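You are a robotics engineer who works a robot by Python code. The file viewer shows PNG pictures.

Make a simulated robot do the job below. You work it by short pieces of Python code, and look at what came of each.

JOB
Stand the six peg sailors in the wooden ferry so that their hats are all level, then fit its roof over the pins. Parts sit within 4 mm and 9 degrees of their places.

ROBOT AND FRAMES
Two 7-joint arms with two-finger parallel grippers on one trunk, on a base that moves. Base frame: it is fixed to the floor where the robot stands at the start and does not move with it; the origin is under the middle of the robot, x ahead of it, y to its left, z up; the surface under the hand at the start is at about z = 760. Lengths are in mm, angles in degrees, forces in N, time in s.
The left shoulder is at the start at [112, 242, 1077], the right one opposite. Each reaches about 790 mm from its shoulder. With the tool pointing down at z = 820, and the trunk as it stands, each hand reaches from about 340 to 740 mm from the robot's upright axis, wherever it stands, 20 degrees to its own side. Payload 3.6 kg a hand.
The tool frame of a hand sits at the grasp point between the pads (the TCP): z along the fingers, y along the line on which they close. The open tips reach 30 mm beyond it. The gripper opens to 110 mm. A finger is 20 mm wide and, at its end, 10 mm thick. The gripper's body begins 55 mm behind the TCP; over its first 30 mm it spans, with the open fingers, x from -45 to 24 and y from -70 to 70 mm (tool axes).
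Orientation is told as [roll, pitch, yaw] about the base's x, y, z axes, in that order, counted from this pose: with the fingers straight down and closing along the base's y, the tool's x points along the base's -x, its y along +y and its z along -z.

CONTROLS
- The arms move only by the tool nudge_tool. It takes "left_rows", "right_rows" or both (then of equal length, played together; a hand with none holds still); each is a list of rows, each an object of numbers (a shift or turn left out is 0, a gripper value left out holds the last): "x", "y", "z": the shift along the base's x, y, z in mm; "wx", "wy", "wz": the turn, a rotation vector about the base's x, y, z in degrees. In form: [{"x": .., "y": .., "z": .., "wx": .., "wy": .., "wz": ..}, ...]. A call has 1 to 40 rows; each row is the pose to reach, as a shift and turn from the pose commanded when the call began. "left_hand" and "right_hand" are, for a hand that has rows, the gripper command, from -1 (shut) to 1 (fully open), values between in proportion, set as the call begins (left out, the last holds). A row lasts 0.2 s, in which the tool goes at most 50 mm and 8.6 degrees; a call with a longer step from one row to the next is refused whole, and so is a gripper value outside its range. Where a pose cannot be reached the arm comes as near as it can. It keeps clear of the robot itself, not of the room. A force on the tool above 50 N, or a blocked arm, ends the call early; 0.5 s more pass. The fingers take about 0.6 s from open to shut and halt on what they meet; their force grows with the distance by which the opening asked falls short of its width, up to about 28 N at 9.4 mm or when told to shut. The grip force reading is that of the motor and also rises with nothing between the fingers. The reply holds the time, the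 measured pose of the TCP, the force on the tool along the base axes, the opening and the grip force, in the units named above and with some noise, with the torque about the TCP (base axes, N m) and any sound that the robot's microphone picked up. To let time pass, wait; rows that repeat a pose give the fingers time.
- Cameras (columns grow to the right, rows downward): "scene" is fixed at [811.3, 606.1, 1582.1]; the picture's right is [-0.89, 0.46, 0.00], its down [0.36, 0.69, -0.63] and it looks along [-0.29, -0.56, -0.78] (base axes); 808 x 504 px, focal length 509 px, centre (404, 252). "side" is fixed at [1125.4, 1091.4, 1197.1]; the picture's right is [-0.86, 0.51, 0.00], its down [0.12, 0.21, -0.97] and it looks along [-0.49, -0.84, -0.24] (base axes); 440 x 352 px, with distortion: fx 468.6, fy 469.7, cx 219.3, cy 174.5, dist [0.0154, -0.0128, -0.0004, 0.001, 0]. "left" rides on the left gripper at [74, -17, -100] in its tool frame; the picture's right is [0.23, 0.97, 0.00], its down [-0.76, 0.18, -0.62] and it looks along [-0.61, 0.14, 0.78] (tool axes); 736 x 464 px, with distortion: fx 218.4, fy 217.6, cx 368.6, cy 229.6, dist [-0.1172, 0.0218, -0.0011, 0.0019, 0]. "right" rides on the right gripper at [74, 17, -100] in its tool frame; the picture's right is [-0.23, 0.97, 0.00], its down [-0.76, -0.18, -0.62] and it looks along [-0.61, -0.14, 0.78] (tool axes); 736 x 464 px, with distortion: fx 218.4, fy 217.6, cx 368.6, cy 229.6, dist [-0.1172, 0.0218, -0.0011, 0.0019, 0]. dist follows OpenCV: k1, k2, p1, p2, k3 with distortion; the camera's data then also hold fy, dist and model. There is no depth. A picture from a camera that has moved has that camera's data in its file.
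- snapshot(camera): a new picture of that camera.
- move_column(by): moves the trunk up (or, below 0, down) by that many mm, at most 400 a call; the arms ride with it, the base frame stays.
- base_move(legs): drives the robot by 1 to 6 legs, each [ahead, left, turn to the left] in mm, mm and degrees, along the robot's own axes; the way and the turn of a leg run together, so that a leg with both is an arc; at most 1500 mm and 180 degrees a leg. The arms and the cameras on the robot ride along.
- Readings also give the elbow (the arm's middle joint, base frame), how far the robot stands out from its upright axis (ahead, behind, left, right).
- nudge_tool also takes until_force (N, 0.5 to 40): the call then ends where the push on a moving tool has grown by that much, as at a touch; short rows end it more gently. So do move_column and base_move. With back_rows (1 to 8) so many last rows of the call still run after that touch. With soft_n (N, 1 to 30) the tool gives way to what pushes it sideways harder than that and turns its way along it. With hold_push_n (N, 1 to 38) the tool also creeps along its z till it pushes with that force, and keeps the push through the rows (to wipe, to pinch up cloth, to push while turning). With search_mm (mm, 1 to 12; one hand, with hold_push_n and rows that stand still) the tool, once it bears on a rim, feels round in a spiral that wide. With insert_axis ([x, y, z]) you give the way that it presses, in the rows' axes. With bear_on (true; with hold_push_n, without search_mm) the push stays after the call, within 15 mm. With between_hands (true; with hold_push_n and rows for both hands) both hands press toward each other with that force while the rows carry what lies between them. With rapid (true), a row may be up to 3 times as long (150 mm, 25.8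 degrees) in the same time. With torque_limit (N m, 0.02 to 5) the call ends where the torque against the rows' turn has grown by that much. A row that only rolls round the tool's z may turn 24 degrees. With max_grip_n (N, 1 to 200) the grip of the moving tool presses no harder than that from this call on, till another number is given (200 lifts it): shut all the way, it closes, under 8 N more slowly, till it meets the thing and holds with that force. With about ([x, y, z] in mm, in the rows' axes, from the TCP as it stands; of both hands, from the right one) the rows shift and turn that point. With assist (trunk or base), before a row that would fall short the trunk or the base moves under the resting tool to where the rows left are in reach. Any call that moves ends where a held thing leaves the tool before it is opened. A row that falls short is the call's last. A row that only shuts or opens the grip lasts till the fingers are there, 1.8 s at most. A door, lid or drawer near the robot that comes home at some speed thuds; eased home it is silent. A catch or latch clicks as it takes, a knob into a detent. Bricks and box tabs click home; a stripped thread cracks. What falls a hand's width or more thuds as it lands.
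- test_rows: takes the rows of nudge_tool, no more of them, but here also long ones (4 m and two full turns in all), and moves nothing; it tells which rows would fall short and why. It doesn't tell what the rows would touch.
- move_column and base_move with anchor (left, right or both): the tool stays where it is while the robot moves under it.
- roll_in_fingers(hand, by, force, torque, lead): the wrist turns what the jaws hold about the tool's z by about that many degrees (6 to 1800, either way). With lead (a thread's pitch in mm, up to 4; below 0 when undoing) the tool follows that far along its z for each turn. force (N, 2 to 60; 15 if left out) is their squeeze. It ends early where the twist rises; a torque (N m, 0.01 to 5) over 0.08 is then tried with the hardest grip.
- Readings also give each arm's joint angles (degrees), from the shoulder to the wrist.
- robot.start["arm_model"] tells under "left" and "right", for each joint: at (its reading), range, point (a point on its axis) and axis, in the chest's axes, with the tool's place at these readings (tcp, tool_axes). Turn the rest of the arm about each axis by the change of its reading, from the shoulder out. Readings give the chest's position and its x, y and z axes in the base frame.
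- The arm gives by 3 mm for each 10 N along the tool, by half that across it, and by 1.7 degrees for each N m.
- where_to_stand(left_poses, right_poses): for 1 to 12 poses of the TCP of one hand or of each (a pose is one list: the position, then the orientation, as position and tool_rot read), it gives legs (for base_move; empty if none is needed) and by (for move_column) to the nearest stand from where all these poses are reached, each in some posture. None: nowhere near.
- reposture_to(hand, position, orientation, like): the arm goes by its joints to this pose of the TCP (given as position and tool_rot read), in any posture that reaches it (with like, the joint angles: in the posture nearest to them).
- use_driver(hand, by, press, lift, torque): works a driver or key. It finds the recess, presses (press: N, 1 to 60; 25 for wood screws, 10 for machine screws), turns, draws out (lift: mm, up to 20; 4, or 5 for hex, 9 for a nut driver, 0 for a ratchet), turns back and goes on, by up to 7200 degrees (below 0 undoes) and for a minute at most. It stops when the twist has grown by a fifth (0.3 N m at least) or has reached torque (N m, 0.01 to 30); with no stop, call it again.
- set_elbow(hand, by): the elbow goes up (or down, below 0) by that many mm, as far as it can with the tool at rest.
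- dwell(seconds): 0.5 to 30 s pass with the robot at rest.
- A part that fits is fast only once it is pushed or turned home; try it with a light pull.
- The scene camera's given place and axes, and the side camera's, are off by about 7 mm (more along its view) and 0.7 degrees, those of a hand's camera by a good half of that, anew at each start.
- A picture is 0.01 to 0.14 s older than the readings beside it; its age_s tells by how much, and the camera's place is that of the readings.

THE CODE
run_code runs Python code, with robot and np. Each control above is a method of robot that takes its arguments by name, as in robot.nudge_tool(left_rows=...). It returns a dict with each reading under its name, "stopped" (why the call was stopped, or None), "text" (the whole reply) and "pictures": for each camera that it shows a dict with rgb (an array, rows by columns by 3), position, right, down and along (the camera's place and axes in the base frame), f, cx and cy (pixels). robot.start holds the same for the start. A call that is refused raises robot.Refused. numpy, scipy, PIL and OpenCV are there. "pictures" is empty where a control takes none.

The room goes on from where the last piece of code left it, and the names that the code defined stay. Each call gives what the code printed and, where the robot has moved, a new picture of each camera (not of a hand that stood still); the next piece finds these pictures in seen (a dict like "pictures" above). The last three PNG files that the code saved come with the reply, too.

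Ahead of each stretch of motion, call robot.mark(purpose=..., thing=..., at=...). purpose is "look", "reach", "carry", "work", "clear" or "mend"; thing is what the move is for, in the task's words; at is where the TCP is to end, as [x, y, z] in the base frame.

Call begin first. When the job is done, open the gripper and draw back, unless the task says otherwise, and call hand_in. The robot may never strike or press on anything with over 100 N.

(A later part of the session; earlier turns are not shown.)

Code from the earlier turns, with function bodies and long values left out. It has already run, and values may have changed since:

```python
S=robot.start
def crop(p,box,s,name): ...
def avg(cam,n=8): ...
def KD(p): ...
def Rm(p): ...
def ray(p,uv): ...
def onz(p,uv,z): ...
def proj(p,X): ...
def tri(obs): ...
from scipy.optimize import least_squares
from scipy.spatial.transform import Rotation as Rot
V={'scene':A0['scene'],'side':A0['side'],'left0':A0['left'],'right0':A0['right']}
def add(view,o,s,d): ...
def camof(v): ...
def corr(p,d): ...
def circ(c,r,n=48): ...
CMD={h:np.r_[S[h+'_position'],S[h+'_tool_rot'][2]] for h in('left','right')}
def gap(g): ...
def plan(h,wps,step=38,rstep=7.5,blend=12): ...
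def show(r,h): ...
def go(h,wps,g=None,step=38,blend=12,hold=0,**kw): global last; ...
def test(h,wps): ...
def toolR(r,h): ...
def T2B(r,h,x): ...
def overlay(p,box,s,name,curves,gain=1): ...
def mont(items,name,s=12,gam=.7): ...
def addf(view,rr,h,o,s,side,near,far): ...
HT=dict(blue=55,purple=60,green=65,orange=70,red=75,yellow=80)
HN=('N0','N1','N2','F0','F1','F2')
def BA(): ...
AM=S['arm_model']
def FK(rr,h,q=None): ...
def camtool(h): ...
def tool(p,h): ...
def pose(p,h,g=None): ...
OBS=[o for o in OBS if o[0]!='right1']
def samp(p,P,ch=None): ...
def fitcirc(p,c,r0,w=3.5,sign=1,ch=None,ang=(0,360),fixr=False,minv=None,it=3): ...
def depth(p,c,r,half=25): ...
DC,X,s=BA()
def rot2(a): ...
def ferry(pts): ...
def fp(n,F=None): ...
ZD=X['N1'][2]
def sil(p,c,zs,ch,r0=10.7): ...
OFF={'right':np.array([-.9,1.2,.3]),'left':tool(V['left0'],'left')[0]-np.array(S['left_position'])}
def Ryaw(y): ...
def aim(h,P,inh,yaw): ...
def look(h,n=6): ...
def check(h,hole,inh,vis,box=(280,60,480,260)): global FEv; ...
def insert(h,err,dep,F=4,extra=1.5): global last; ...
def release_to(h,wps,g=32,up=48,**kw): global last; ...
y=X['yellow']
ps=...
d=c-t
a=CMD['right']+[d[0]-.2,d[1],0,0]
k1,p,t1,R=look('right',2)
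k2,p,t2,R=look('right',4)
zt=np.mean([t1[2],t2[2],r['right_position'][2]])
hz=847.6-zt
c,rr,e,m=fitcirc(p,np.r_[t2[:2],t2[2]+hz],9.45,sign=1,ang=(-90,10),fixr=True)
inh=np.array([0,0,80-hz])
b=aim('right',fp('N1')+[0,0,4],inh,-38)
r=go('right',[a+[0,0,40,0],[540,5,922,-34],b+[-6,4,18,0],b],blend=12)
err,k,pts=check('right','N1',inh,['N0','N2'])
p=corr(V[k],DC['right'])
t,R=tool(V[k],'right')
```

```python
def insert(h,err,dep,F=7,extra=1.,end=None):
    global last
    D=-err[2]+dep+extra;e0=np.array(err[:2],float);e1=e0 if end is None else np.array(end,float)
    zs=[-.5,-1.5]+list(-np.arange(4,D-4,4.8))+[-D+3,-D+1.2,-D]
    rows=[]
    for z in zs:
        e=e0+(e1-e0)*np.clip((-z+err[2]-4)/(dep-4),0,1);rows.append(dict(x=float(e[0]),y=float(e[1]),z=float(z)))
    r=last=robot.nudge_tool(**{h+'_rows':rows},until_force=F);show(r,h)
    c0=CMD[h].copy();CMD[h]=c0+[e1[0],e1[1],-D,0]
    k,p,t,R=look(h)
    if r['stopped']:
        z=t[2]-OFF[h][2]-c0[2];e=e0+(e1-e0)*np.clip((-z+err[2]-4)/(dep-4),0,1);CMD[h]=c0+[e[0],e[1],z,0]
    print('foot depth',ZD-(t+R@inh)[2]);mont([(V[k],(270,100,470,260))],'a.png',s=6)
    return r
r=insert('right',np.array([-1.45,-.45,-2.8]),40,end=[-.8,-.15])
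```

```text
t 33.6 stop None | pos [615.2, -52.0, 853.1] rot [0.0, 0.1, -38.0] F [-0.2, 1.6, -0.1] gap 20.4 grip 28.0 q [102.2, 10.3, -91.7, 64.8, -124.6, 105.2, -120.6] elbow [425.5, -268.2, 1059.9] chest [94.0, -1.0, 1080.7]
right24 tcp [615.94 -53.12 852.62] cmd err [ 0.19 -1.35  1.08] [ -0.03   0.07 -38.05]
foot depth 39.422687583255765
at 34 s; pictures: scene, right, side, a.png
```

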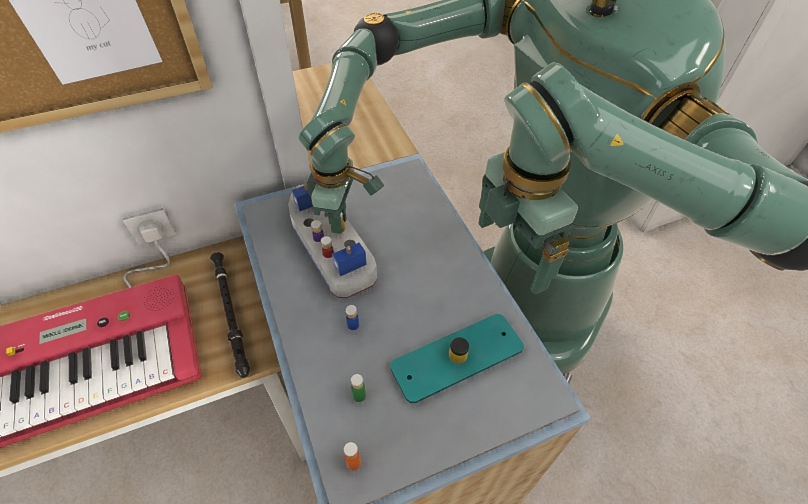

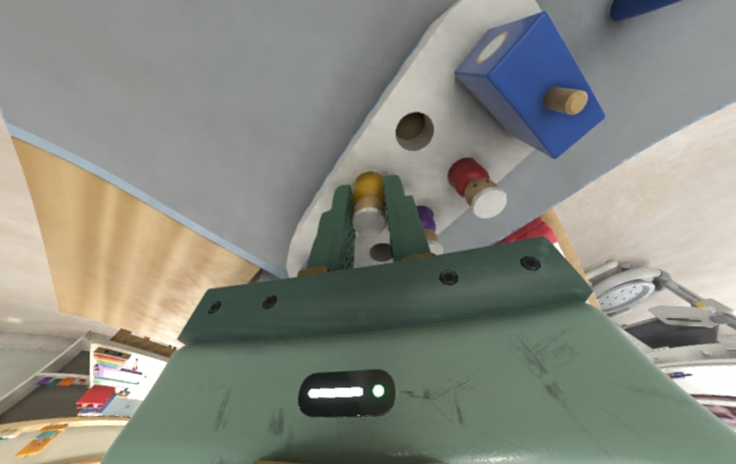

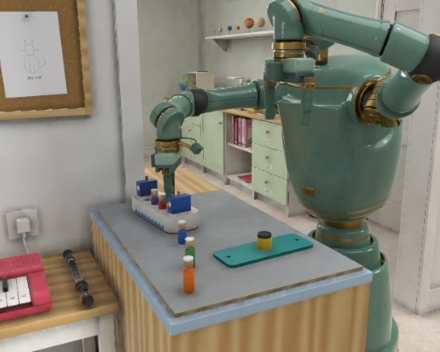

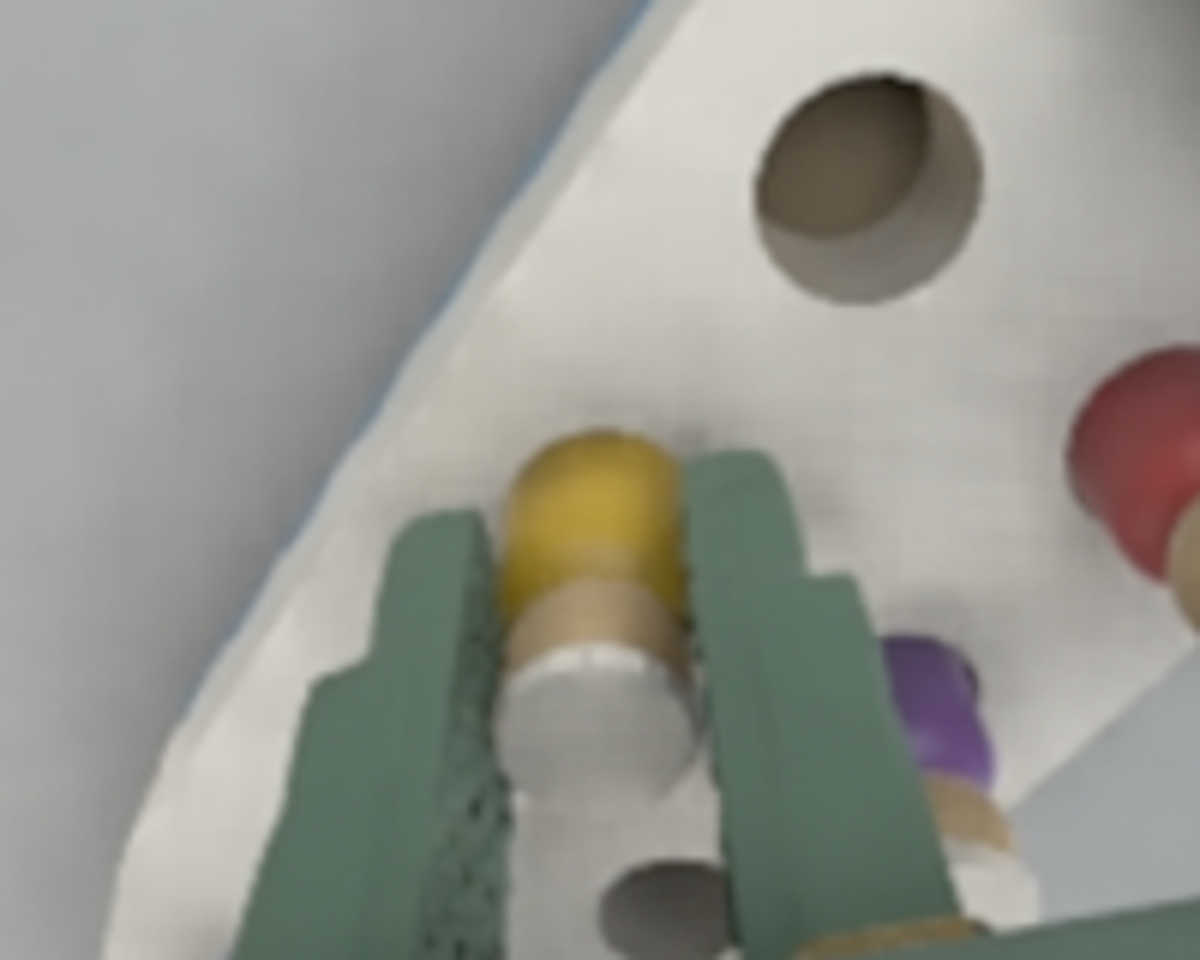

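```python
p0=corr(V['right0'],DC['right']);p20=corr(V['right20'],DC['right']);sc=corr(V['scene'],DC['scene'])
for nm,uv,z in[('wheelR',(200+400/3,70/3),50),('wheelR front',(200+470/3,97/3),50),('body',(200+520/3,85/3),150),('body mid',(200+640/3,60/3),150),('wheelL',(200+748/3,28/3),50),('cab floor',(200+500/3,237/3),0),('cab floor',(200+930/3,178/3),0),('orange thing',(200+215/3,282/3),400)]:
    print(nm,onz(p0,uv,z))
print('scene base',onz(sc,(569,378),50),onz(sc,(560,372),150),onz(sc,(600,335),150))
crop(V['right20'],(0,0,420,200),3,'a.png')
# own IK for stands
def chain(h,q):
    m=AM[h];p=np.array(m['tcp'],float);R=np.array(m['tool_axes']).T if False else np.eye(3);e=np.array(m['point'][3],float)
    for j in range(6,-1,-1):
        Q=Rot.from_rotvec(np.radians(q[j]-m['at'][j])*np.array(m['axis'][j])).as_matrix();c=np.array(m['point'][j])
        p=c+Q@(p-c);R=Q@R
        if j<3:e=c+Q@(e-c)
    return p,R,e
C0=np.array(S['chest axes']).T
def ik(h,P,yaw,base,q0):
    B=Rot.from_euler('z',base[2],degrees=True).as_matrix();C=B@C0;o=np.r_[base[:2],0]+B@[89.7,0.6,1081]
    Rt=C.T@Rot.from_euler('z',yaw,degrees=True).as_matrix()@C0;Pt=C.T@(np.array(P)-o);lo,hi=np.array(AM[h]['range']).T
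    def f(q):
        p,R,e=chain(h,q);return np.r_[p-Pt,5*Rot.from_matrix(R@Rt.T).as_rotvec(degrees=True),.01*(q-q0)]
    s=least_squares(f,np.clip(q0,lo+2.1,hi-2.1),bounds=(lo+2,hi-2));return s.x,np.linalg.norm(s.fun[:6])
for base in[(64,20,-15),(64,0,-20),(54,30,-22),(79,0,-15)]:
    print(base);q=np.array([105,30,-92,70,125,-108,130.])
    for nm,P,yaw in[('blue',X['blue'],0),('N0',fp('N0')+[0,0,40],-40),('orange',X['orange'],0),('F0',fp('F0')+[0,0,40],-40),('F0',fp('F0')+[0,0,120],-40),('roof',X['fun'],45),('roof2',[639,-50,900],-42)]:
        q,e=ik('left',P,yaw,base,q);print('  ',nm,q.round(),round(e,1))
```

```text
wheelR [ 134.7  -246.99   50.  ]
wheelR front [ 184.77 -167.66   50.  ]
body [ 198.21 -106.49  150.  ]
body mid [204.17  33.02 150.  ]
wheelL [187.36 188.55  50.  ]
cab floor [ 356.72 -168.29    0.  ]
cab floor [400.35 462.32   0.  ]
orange thing [ 304.87 -444.46  400.  ]
scene base [  3.7  220.19  50.  ] [ 68.51 217.44 150.  ] [-125.76  172.29  150.  ]
(64, 20, -15)
   blue [  95.   48.  -87.   94.  115. -104.   93.] 0.0
   N0 [  98.   12.  -86.   77.  119. -111.   76.] 0.0
   orange [  94.   56.  -79.   57.  118. -106.   49.] 0.0
   F0 [  99.    9.  -86.   64.  119. -110.   65.] 0.0
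   F0 [ 108.    9.  -86.   63.  130. -118.   69.] 0.0
   roof [ 96.  84. -97. 128. 108. -94. 133.] 0.0
   roof2 [ 103.   20.  -84.   82.  126. -116.   73.] 0.0
(64, 0, -20)
   blue [  95.   61.  -88.  100.  115. -101.   91.] 0.0
   N0 [  99.   24.  -88.   89.  120. -109.   79.] 0.0
   orange [  94.   67.  -83.   60.  120. -103.   45.] 0.0
   F0 [ 101.   22.  -90.   77.  121. -107.   69.] 0.0
   F0 [ 111.   22.  -90.   77.  132. -114.   72.] 0.0
   roof [ 100.   97. -102.  130.  107.  -92.  126.] 0.0
   roof2 [ 106.   32.  -89.   92.  127. -112.   74.] 0.0
(54, 30, -22)
   blue [  95.   59.  -88.   98.  115. -101.   93.] 0.0
   N0 [  99.   22.  -87.   83.  120. -109.   79.] 0.0
   orange [  94.   67.  -82.   62.  120. -103.   49.] 0.0
   F0 [ 101.   20.  -89.   71.  121. -107.   68.] 0.0
   F0 [ 110.   20.  -89.   71.  132. -115.   72.] 0.0
   roof [  99.   95. -101.  131.  107.  -92.  131.] 0.0
   roof2 [ 105.   30.  -88.   87.  127. -113.   75.] 0.0
(79, 0, -15)
   blue [  95.   53.  -88.   99.  115. -103.   93.] 0.0
   N0 [  99.   16.  -87.   85.  120. -110.   79.] 0.0
   orange [  93.   61.  -81.   61.  119. -105.   48.] 0.0
   F0 [ 100.   14.  -88.   73.  120. -109.   69.] 0.0
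   F0 [ 109.   14.  -88.   73.  132. -116.   73.] 0.0
   roof [ 98.  90. -99. 131. 107. -93. 130.] 0.0
   roof2 [ 104.   24.  -87.   89.  127. -114.   75.] 0.0
at 34 s; pictures: a.png
```

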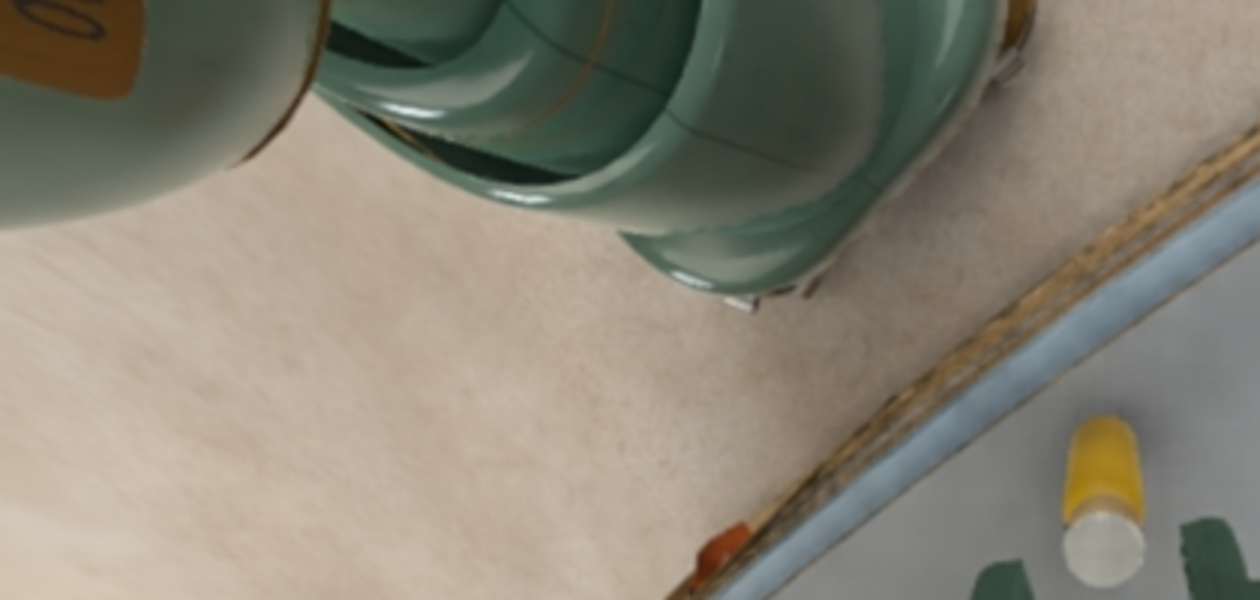

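```python
robot.mark(purpose='clear',thing='yellow peg sailor',at=[430,-165,960])
r=go('right',[CMD['right']],g=32)
c=CMD['right'].copy()
r=go('right',[c+[0,0,60,0],[430,-165,960,-15]],blend=10)
robot.mark(purpose='reach',thing='blue peg sailor',at=[*X['blue'][:2],820])
r=last=robot.base_move(legs=[[50,15,-14]]);print(r['text'])
for h in('left','right'): CMD[h]=np.r_[r[h+'_position'],r[h+'_tool_rot'][2]]
k,p,t,R=look('left',8)
overlay(p,(100,0,500,280),3,'a.png',[circ(fp(n),11.5,16) for n in('N0','F0','N2')]+[circ(X[n],9.4,16) for n in('blue','green','orange')]+[circ(X[n],5,10) for n in('rn','rf')])
V['scene2']=avg('scene',8);crop(V['scene2'],(285,170,385,300),8,'b.png')
```

```text
t 34.3 stop None | pos [615.0, -52.2, 852.7] rot [0.0, 0.1, -38.0] F [0.0, 0.5, 0.9] gap 32.3 grip 0.1 q [102.2, 10.3, -91.8, 64.8, -124.6, 105.1, -120.6] elbow [423.1, -269.5, 1058.0] chest [94.0, -1.1, 1080.7]
t 36.8 stop None | pos [429.0, -164.4, 960.7] rot [0.0, -0.3, -15.3] F [0.8, -0.4, -0.2] gap 32.3 grip 0.0 q [115.1, 45.0, -86.6, 124.1, -117.0, 116.2, -123.8] elbow [349.7, -440.8, 1123.1] chest [94.5, 0.7, 1082.9]
time_s: 38.5
left_position: [607.2, 182.0, 1092.7]
left_tool_rot: [0.0, 0.0, -13.9]
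left_ft_force: [0.5, 0.0, -0.2]
left_moment: [0.02, -0.03, 0.02]
left_finger_gap: 110.0
left_grip_force: 0.0
left_joint angles: [140.0, 54.1, -99.2, 97.6, 163.7, -135.2, 95.8]
left_elbow: [443.7, 401.6, 1194.1]
right_position: [428.9, -255.9, 960.5]
right_tool_rot: [-0.1, -0.2, -29.2]
right_ft_force: [-1.3, -0.3, 0.2]
right_moment: [-0.01, 0.0, 0.01]
right_finger_gap: 32.3
right_grip_force: 0.0
right_joint angles: [115.1, 45.0, -86.7, 124.0, -117.0, 116.2, -124.0]
right_elbow: [284.2, -501.2, 1122.0]
trunk travel left (down, up): [-195.0, 568.0]
robot x, y, heading: [49.6, 6.0, -13.8]
stands out: [549.0, 323.0, 547.0, 505.0]
chest position: [141.5, -13.9, 1082.2]
chest axes: [[0.9376, -0.2333, -0.2577], [0.2415, 0.9704, 0.0001], [0.25, -0.0623, 0.9662]]
left25 tcp [ 604.87  181.37 1093.23] cmd err [-2.33 -0.63  0.53] [ -0.06   0.04 -13.87]
at 38 s; pictures: scene, right, left, side, a.png, b.png
```

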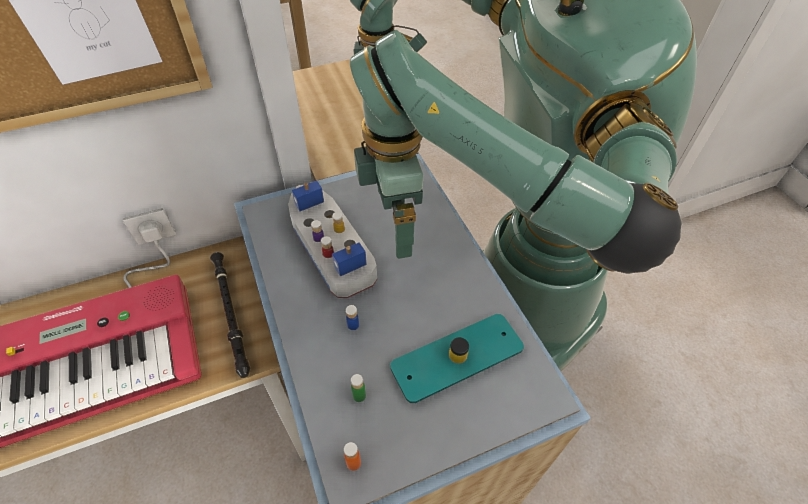

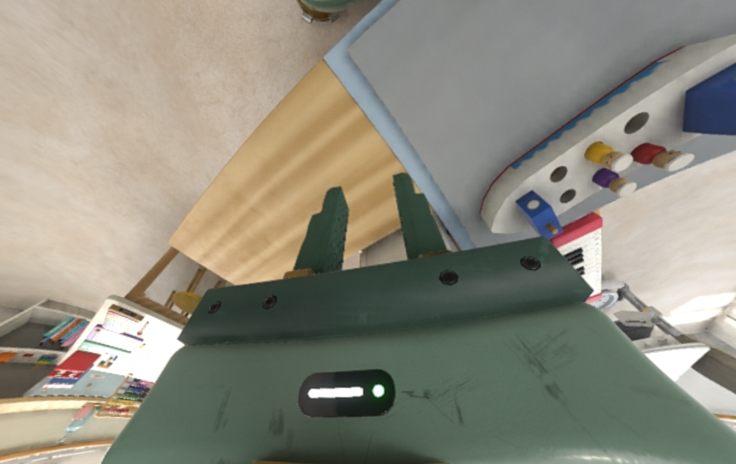

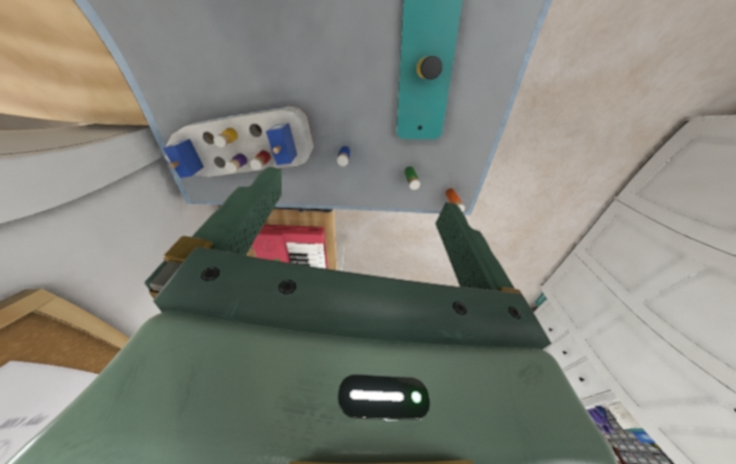

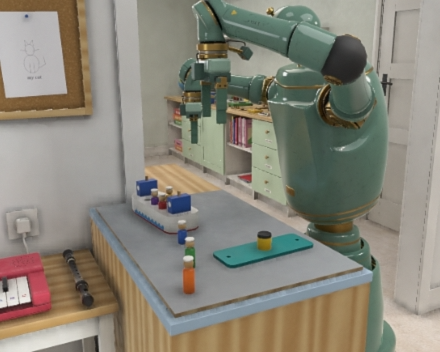

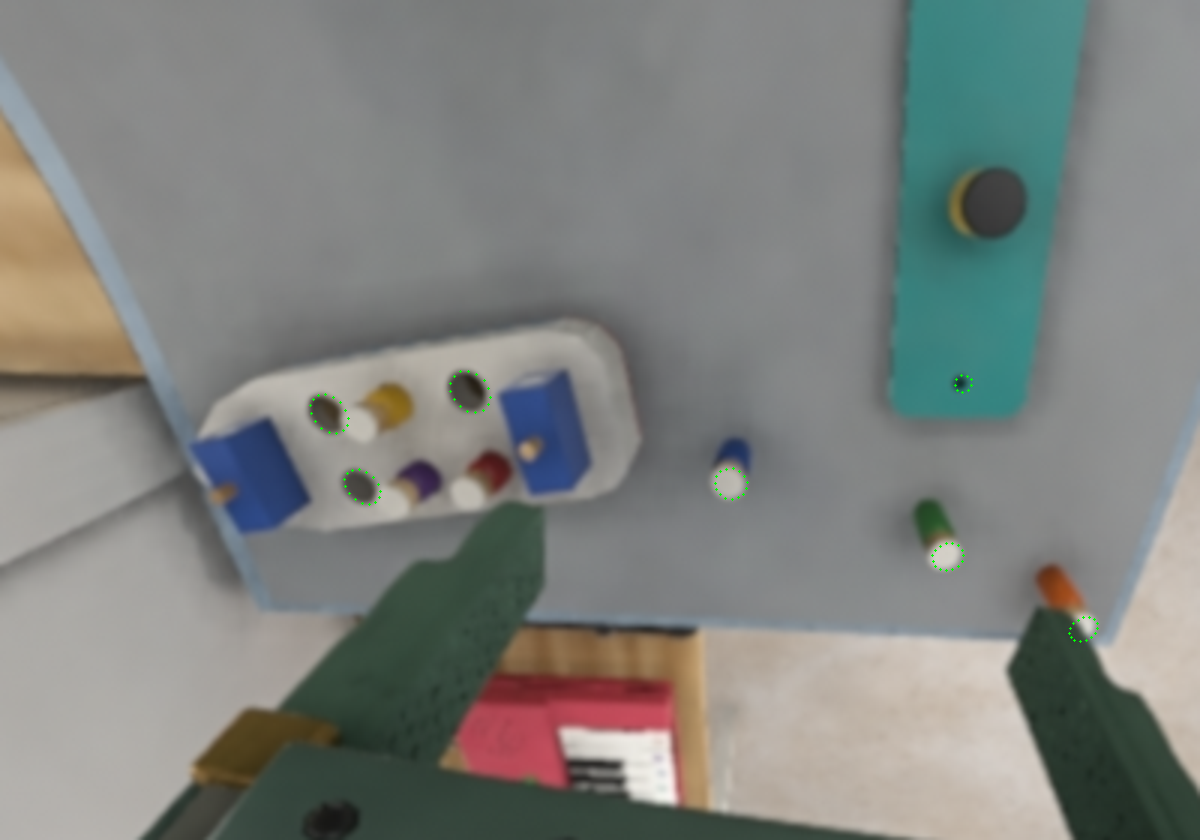

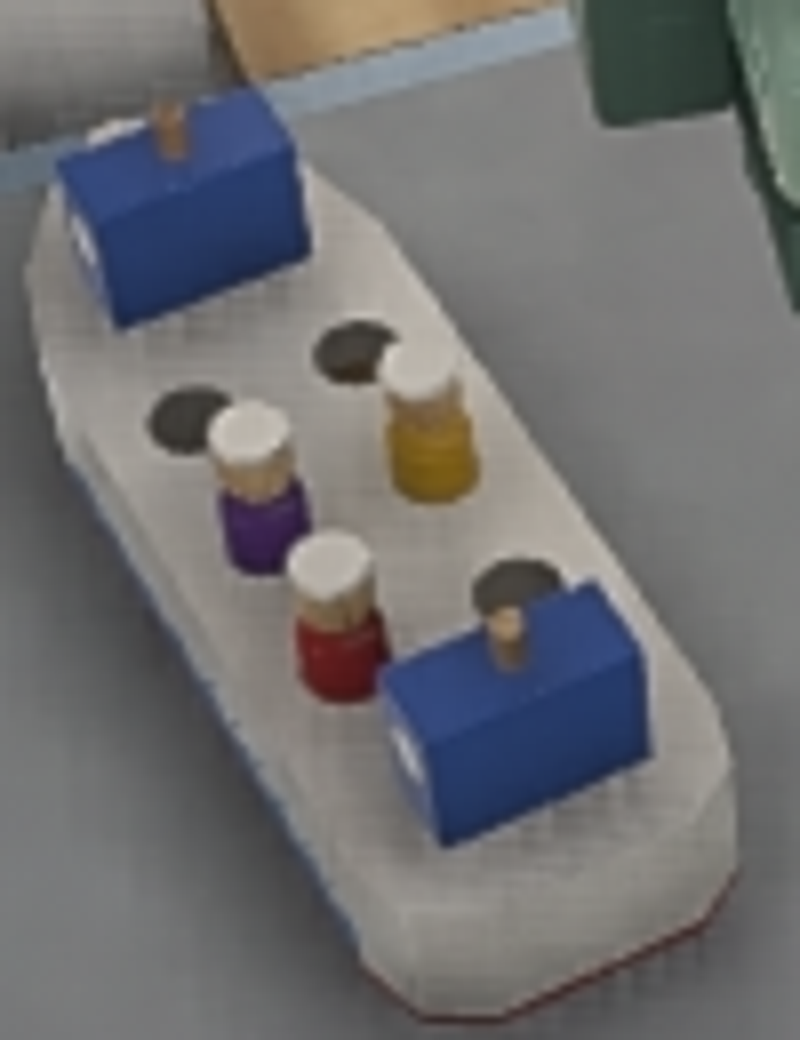

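```python
for n in('N0','F0','N2'):
    c,rr,e,m=fitcirc(p,fp(n),11.5,w=5);print(n,c-fp(n),rr,e);OBS.append((k,n,proj(p,c)[0]))
for n in('blue','green'):
    c,rr,e,m=fitcirc(p,X[n]-[0,0,1],9.5,w=5,sign=-1,ch=[0,.3,.7]);print(n,c-X[n],rr,e);OBS.append((k,n,proj(p,c+[0,0,1])[0]))
c,rr,e,m=fitcirc(p,X['rf'],4.5);print('rf',c-X['rf'],rr,e);OBS.append((k,'rf',proj(p,c)[0]))
DC,X,s=BA();print(DC,s.x[24:27],np.sqrt(np.mean(s.fun**2)))
for n in X: print(n,X[n],X[n][2]-HT.get(n,np.nan))
ZD=X['N1'][2];FE,e=ferry({n:X[n] for n in HN});print(FE,e)
CMD['left']=np.array([605.8,181.7,1093,-13.9]);OFF['left']=np.zeros(3)
test('left',[[*X['blue'][:2],866,-25],[*X['blue'][:2],820,-25],[*X['blue'][:2],940,-25],[*fp('N0')[:2],930,-40],[*fp('N0')[:2],850,-40],[*fp('N0')[:2],920,-40],[*X['orange'][:2],900,-10],[*X['orange'][:2],835,-10],[*X['orange'][:2],940,-10],[*fp('F0')[:2],950,-40],[*fp('F0')[:2],850,-40],[*fp('F0')[:2],920,-40],[*X['fun'][:2],870,-90],[*X['fun'][:2],810,-90],[*X['fun'][:2],900,-80],[*FE[:2],930,3.4],[*FE[:2],890,3.4]])
```

```text
N0 [ 0.37 -2.01  0.  ] 10.8856648006035 0.10069068166742845
F0 [ 0.14 -1.96  0.  ] 10.862873255947193 0.11440349480229095
N2 [-0.13 -1.81  0.  ] 10.839938986362728 0.08248730090444312
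blue [-0.31 -1.6  -1.  ] 9.676865834783165 0.09947589286564629
green [-0.65 -1.73 -1.  ] 9.720931130823107 0.20033459169142187
rf [ 0.   -1.91  0.  ] 3.2195917527434053 0.09969237074213932
{'scene': array([ 1.61, -0.68,  0.73,  0.24,  0.01,  0.66]), 'side': array([ 1.96,  1.17, -1.83,  0.02,  0.2 , -0.59]), 'left': array([ 3.11, -0.81,  0.54,  0.49,  0.01, -0.35]), 'right': array([-0.36,  2.2 ,  3.37,  0.37,  0.03, -0.02])} [-0.33  0.93 -0.07] 0.8313768077396245
F0 [664.28 -95.16 814.6 ] nan
F1 [661.4  -48.91 814.56] nan
F2 [658.88  -2.96 814.55] nan
N0 [618.48 -97.98 814.54] nan
N1 [615.73 -51.81 814.5 ] nan
N2 [612.98  -5.8  814.54] nan
blue [670.8  137.93 822.12] 767.1226761169729
fun [532.02 279.48 809.73] nan
green [715.8  268.1  832.39] 767.3860493601743
orange [767.01 363.56 837.45] 767.4450790104556
pin0 [ 644.37 -144.15  870.13] nan
pin1 [632.79  45.01 870.19] nan
purple [ 410.95 -193.73  828.43] 768.4310759664548
red [ 515.28 -182.21  843.77] 768.7721135175018
rf [627.62 278.7  774.69] nan
rn [437.21 280.3  774.63] nan
yellow [399.3  115.11 847.09] 767.0929084230334
[638.63 -50.44   3.43] [-0.06  0.25 -0.07  0.   -0.07 -0.1   0.06  0.18  0.18 -0.15 -0.05 -0.18]
every row is in reach
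at 38 s; pictures: scene, side
```

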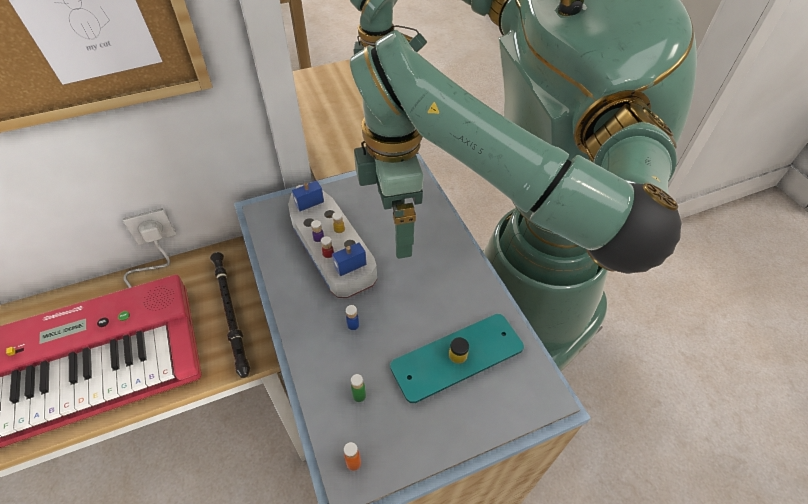

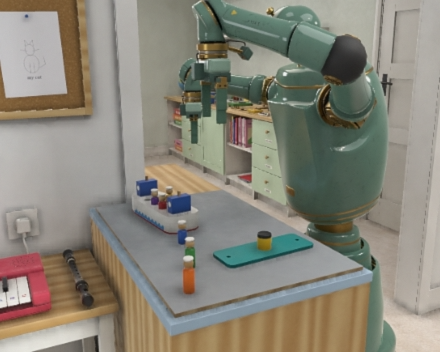

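```python
robot.mark(purpose='reach',thing='blue peg sailor',at=[*X['blue'][:2],819.5])
a=aim('left',X['blue']+[0,0,43],np.zeros(3),-25)
r=go('left',[a+[0,0,45,0],a],g=40)
k,p,t,R=look('left');kb=k;rb=r
c,rr,e,m=fitcirc(p,X['blue'],9.3,sign=-1,ang=(-125,100));print(c,c-X['blue'],rr,e,m)
overlay(p,(320,135,420,225),12,'a.png',[circ(c,9.45),circ(c-[0,0,53],10.9),[t+R@[sx*9.67,sy*(r['left_finger_gap']/2+.9),30] for sx in(1,-1) for sy in(1,-1)]],gain=1.3)
```

```text
t 41.0 stop None | pos [670.6, 137.9, 867.5] rot [0.0, 0.1, -24.9] F [-0.4, -0.5, 0.4] gap 40.6 grip 0.1 q [102.3, 48.2, -89.8, 92.2, 122.5, -107.2, 67.3] elbow [491.9, 366.0, 1065.9] chest [141.1, -13.7, 1082.2]
left26 tcp [670.84 137.69 867.89] cmd err [ 0.04 -0.25  2.77] [ -0.03   0.   -24.91]
[671.84 139.09 822.12] [1.05 1.15 0.  ] 9.723978086496944 0.09595283021953804 45
at 41 s; pictures: scene, left, side, a.png
```

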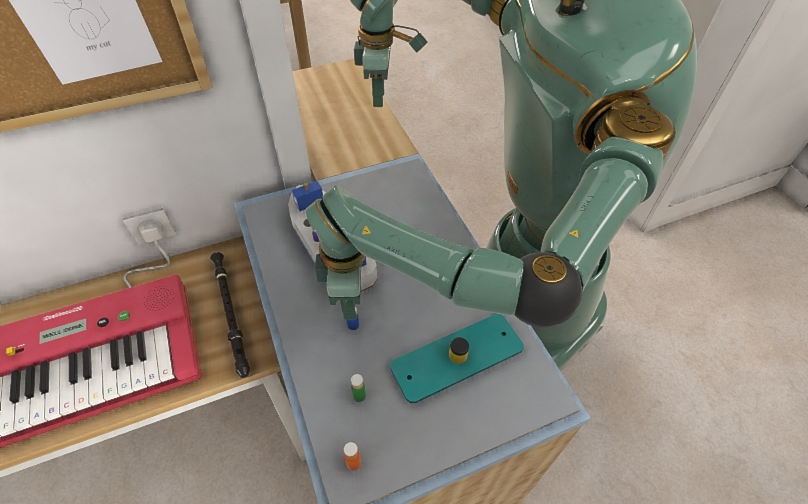

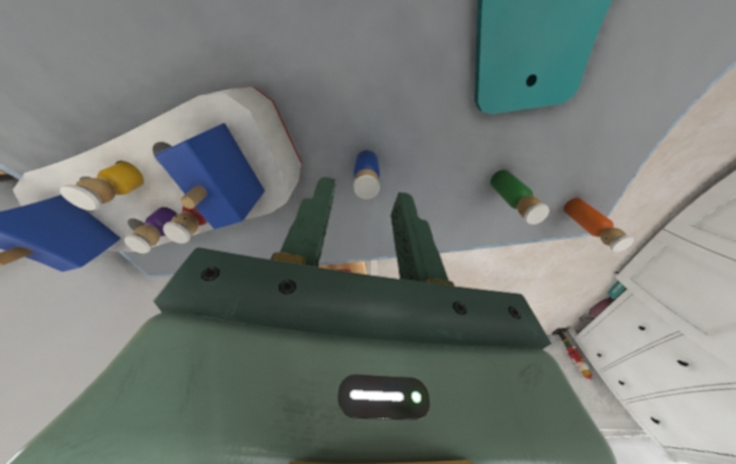

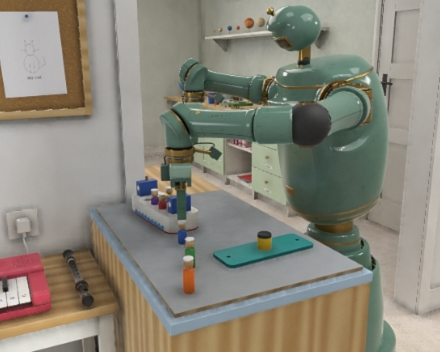

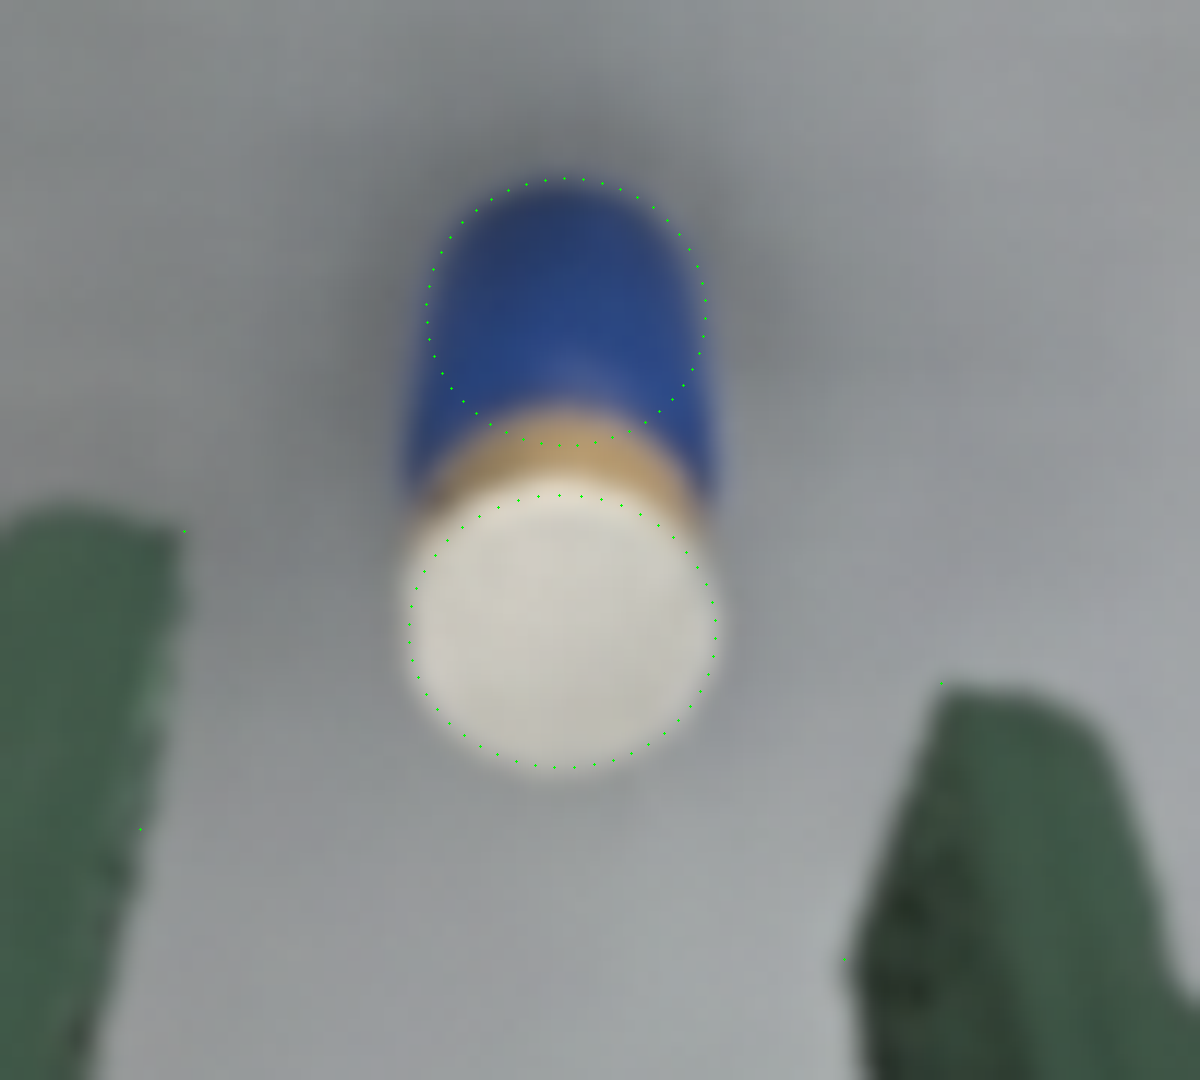

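```python
OBS.append((k,'blue',proj(p,c)[0]))
c2,rr,e,m=fitcirc(p,X['rf'],4.5,w=3);print('rf',c2-X['rf'],rr,e);OBS.append((k,'rf',proj(p,c2)[0]))
OFF['left']=np.array([0,0,1.3])
a=CMD['left']+[.7,1.4,0,0];a[2]=818.5
r=go('left',[a],step=25)
k1,p,t1,R=look('left',2)
r=go('left',[a],g=0)
k2,p,t2,R=look('left',4)
zt=np.mean([t1[2],t2[2],r['left_position'][2]]);hz=822.8-zt;print(hz)
assert 19<r['left_finger_gap']<22.5
inh=np.array([0,0,55-hz])
robot.mark(purpose='carry',thing='blue peg sailor',at=[*fp('N0')[:2],851])
b=aim('left',fp('N0')+[0,0,4],inh,-40)
r=go('left',[[a[0],a[1],900,-25],[655,90,940,-29],[b[0],b[1]+4,935,-40],b],blend=10)
err,k,pts=check('left','N0',inh,['N2','F0'],box=(300,70,500,270))
p=corr(V[k],DC['left']);t,R=tool(V[k],'left')
overlay(p,(325,145,400,250),11,'b.png',[circ(t+R@(inh-[0,0,55]),9.6),circ(t+R@(inh-[0,0,2]),10.9)],gain=1.3)
```

```text
rf [0.47 1.6  0.  ] 4.111236454584771 0.004454965559226753
t 42.4 stop None | pos [670.0, 140.7, 821.0] rot [0.0, 0.1, -24.9] F [0.8, 0.3, 0.3] gap 40.6 grip 0.0 q [96.4, 47.9, -89.6, 91.1, 115.7, -101.5, 64.0] elbow [488.6, 366.1, 1044.1] chest [141.2, -13.6, 1082.2]
left27 tcp [669.57 139.42 820.81] cmd err [-1.92  0.08  2.31] [ -0.    -0.01 -24.91]
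t 42.9 stop None | pos [670.5, 140.7, 821.3] rot [0.0, 0.1, -24.9] F [0.5, 0.2, -0.7] gap 20.8 grip 28.0 q [96.4, 47.9, -89.6, 91.0, 115.8, -101.5, 63.9] elbow [492.8, 367.1, 1045.2] chest [141.1, -13.7, 1082.2]
left28 tcp [670.04 139.34 821.23] cmd err [-1.46  0.01  2.73] [ -0.06   0.12 -24.9 ]
1.6850475034365218
t 45.9 stop None | pos [616.2, -98.6, 870.7] rot [-0.1, -0.1, -40.0] F [-0.4, -0.1, 0.4] gap 20.8 grip 27.8 q [103.0, 12.4, -90.0, 77.0, 122.9, -108.0, 73.0] elbow [529.3, 177.6, 1066.5] chest [141.2, -13.9, 1082.2]
left29 tcp [615.6  -98.75 871.63] cmd err [-2.82 -1.02  1.11] [ -0.23  -0.08 -39.98]
N2 [-0.92  1.5 ] 11.4 0.1 72 (np.float64(25.5), np.float64(0.05))
F0 [-1.39  2.47] 10.13 0.46 48 (np.float64(12.75), np.float64(0.001))
foot [615.52 -98.96 818.32] to hole [ 1.98  2.73 -3.82]
at 46 s; pictures: scene, left, side, a.png, b.png
```

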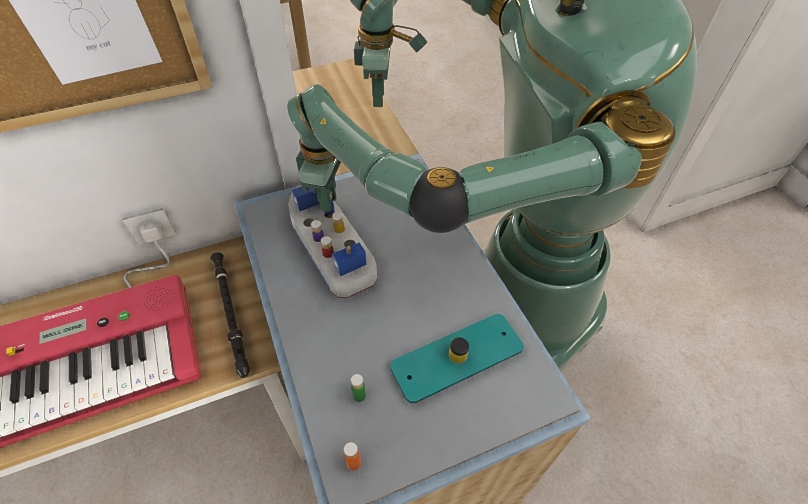

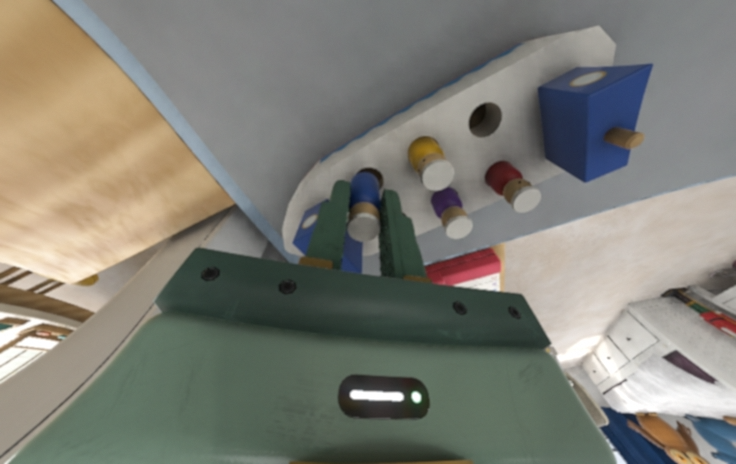

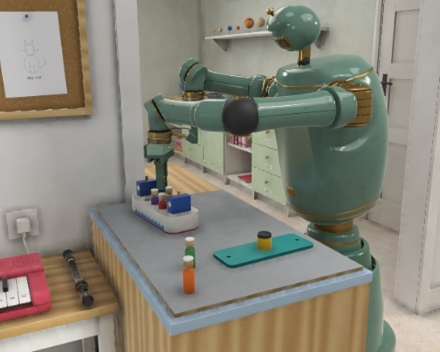

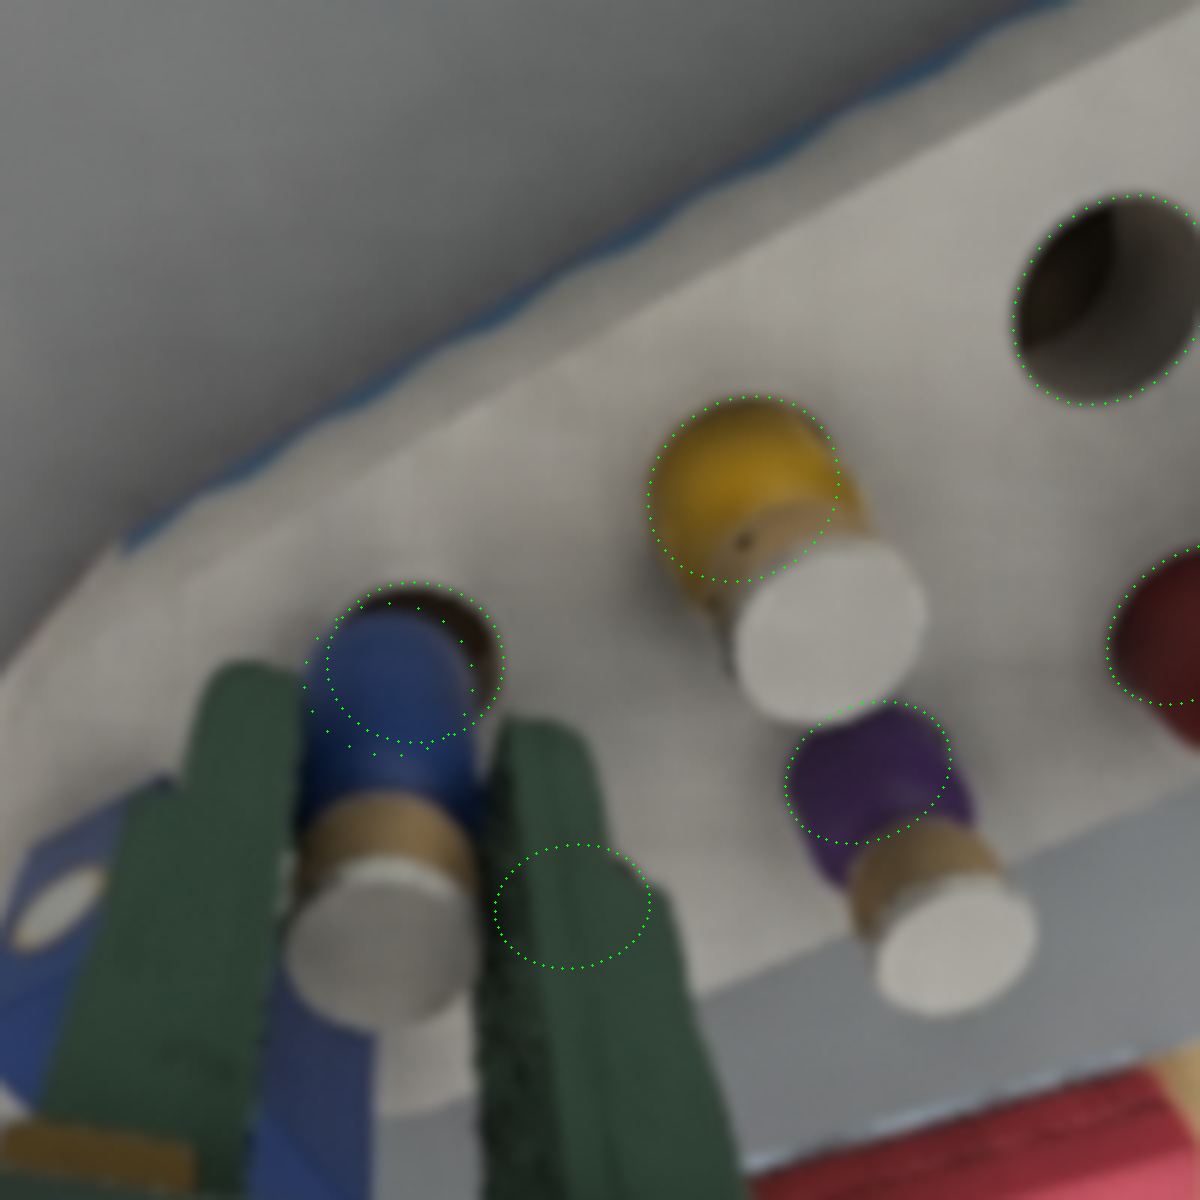

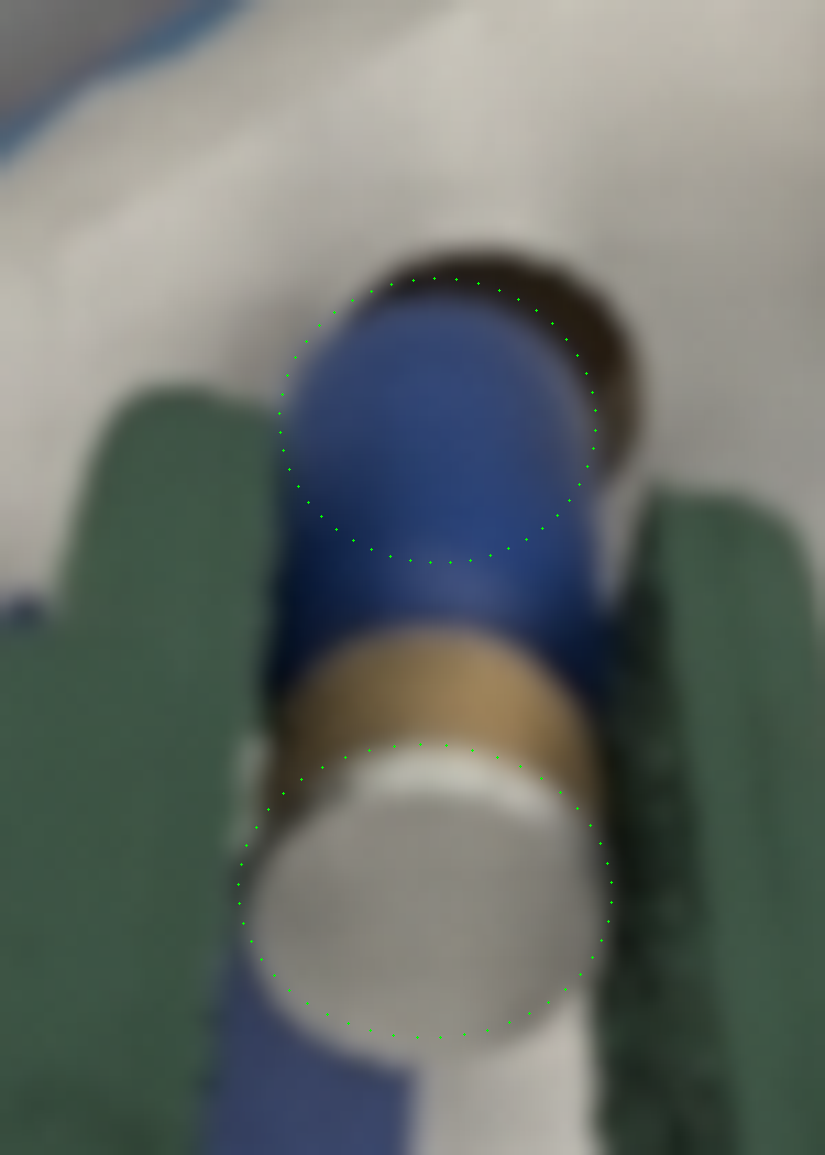

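```python
c,rr,e,m=fitcirc(p,fp('N0')+[-.9,1.2,0],11.4,w=1.6,ang=(45,185),fixr=True);print(c-fp('N0'),e,m)
OBS.append((k,'N0',proj(p,c)[0]));OBS.append((k,'N2',proj(p,pts['N2'])[0]))
inh[:2]=[-1.5,.2];err=c-(t+R@inh);print(err)
for n in('N1','F1','F2'):
    for z in(38,40):
        c2,rr,e,m=fitcirc(p,fp(n)+[-.9,1.3,z-1],9.6,w=2.5,sign=-1,ch=[0,0,1]);print(n,z,c2-fp(n)-[-.9,1.3,0],round(rr,2),round(e,2))
assert np.linalg.norm(err[:2]-[.8,3.0])<1
r=insert('left',err,15)
```

```text
[-0.56  0.98  0.  ] 0.016150380836344347 28
[ 1.07  3.02 -3.82]
N1 38 [ 2.5   0.72 37.  ] 9.62 0.12
N1 40 [ 1.35  0.53 39.  ] 9.46 0.12
F1 38 [ 2.75  0.22 37.  ] 9.47 0.14
F1 40 [ 0.84 -0.01 39.  ] 9.31 0.11
F2 38 [ 1.84  1.43 37.  ] 10.7 0.45
F2 40 [ 1.38  1.27 39.  ] 9.24 0.05
t 47.7 stop None | pos [618.1, -95.9, 852.0] rot [-0.2, 0.0, -40.0] F [-2.5, -0.5, 1.5] gap 20.8 grip 28.5 q [100.8, 12.7, -90.2, 76.4, 120.3, -106.3, 71.5] elbow [528.8, 180.1, 1055.3] chest [142.9, -14.5, 1081.7]
left30 tcp [618.49 -95.57 852.59] cmd err [-1.   -0.86  1.89] [ -0.33   0.01 -39.95]
foot depth 15.223828861100174
at 48 s; pictures: scene, left, side, a.png
```

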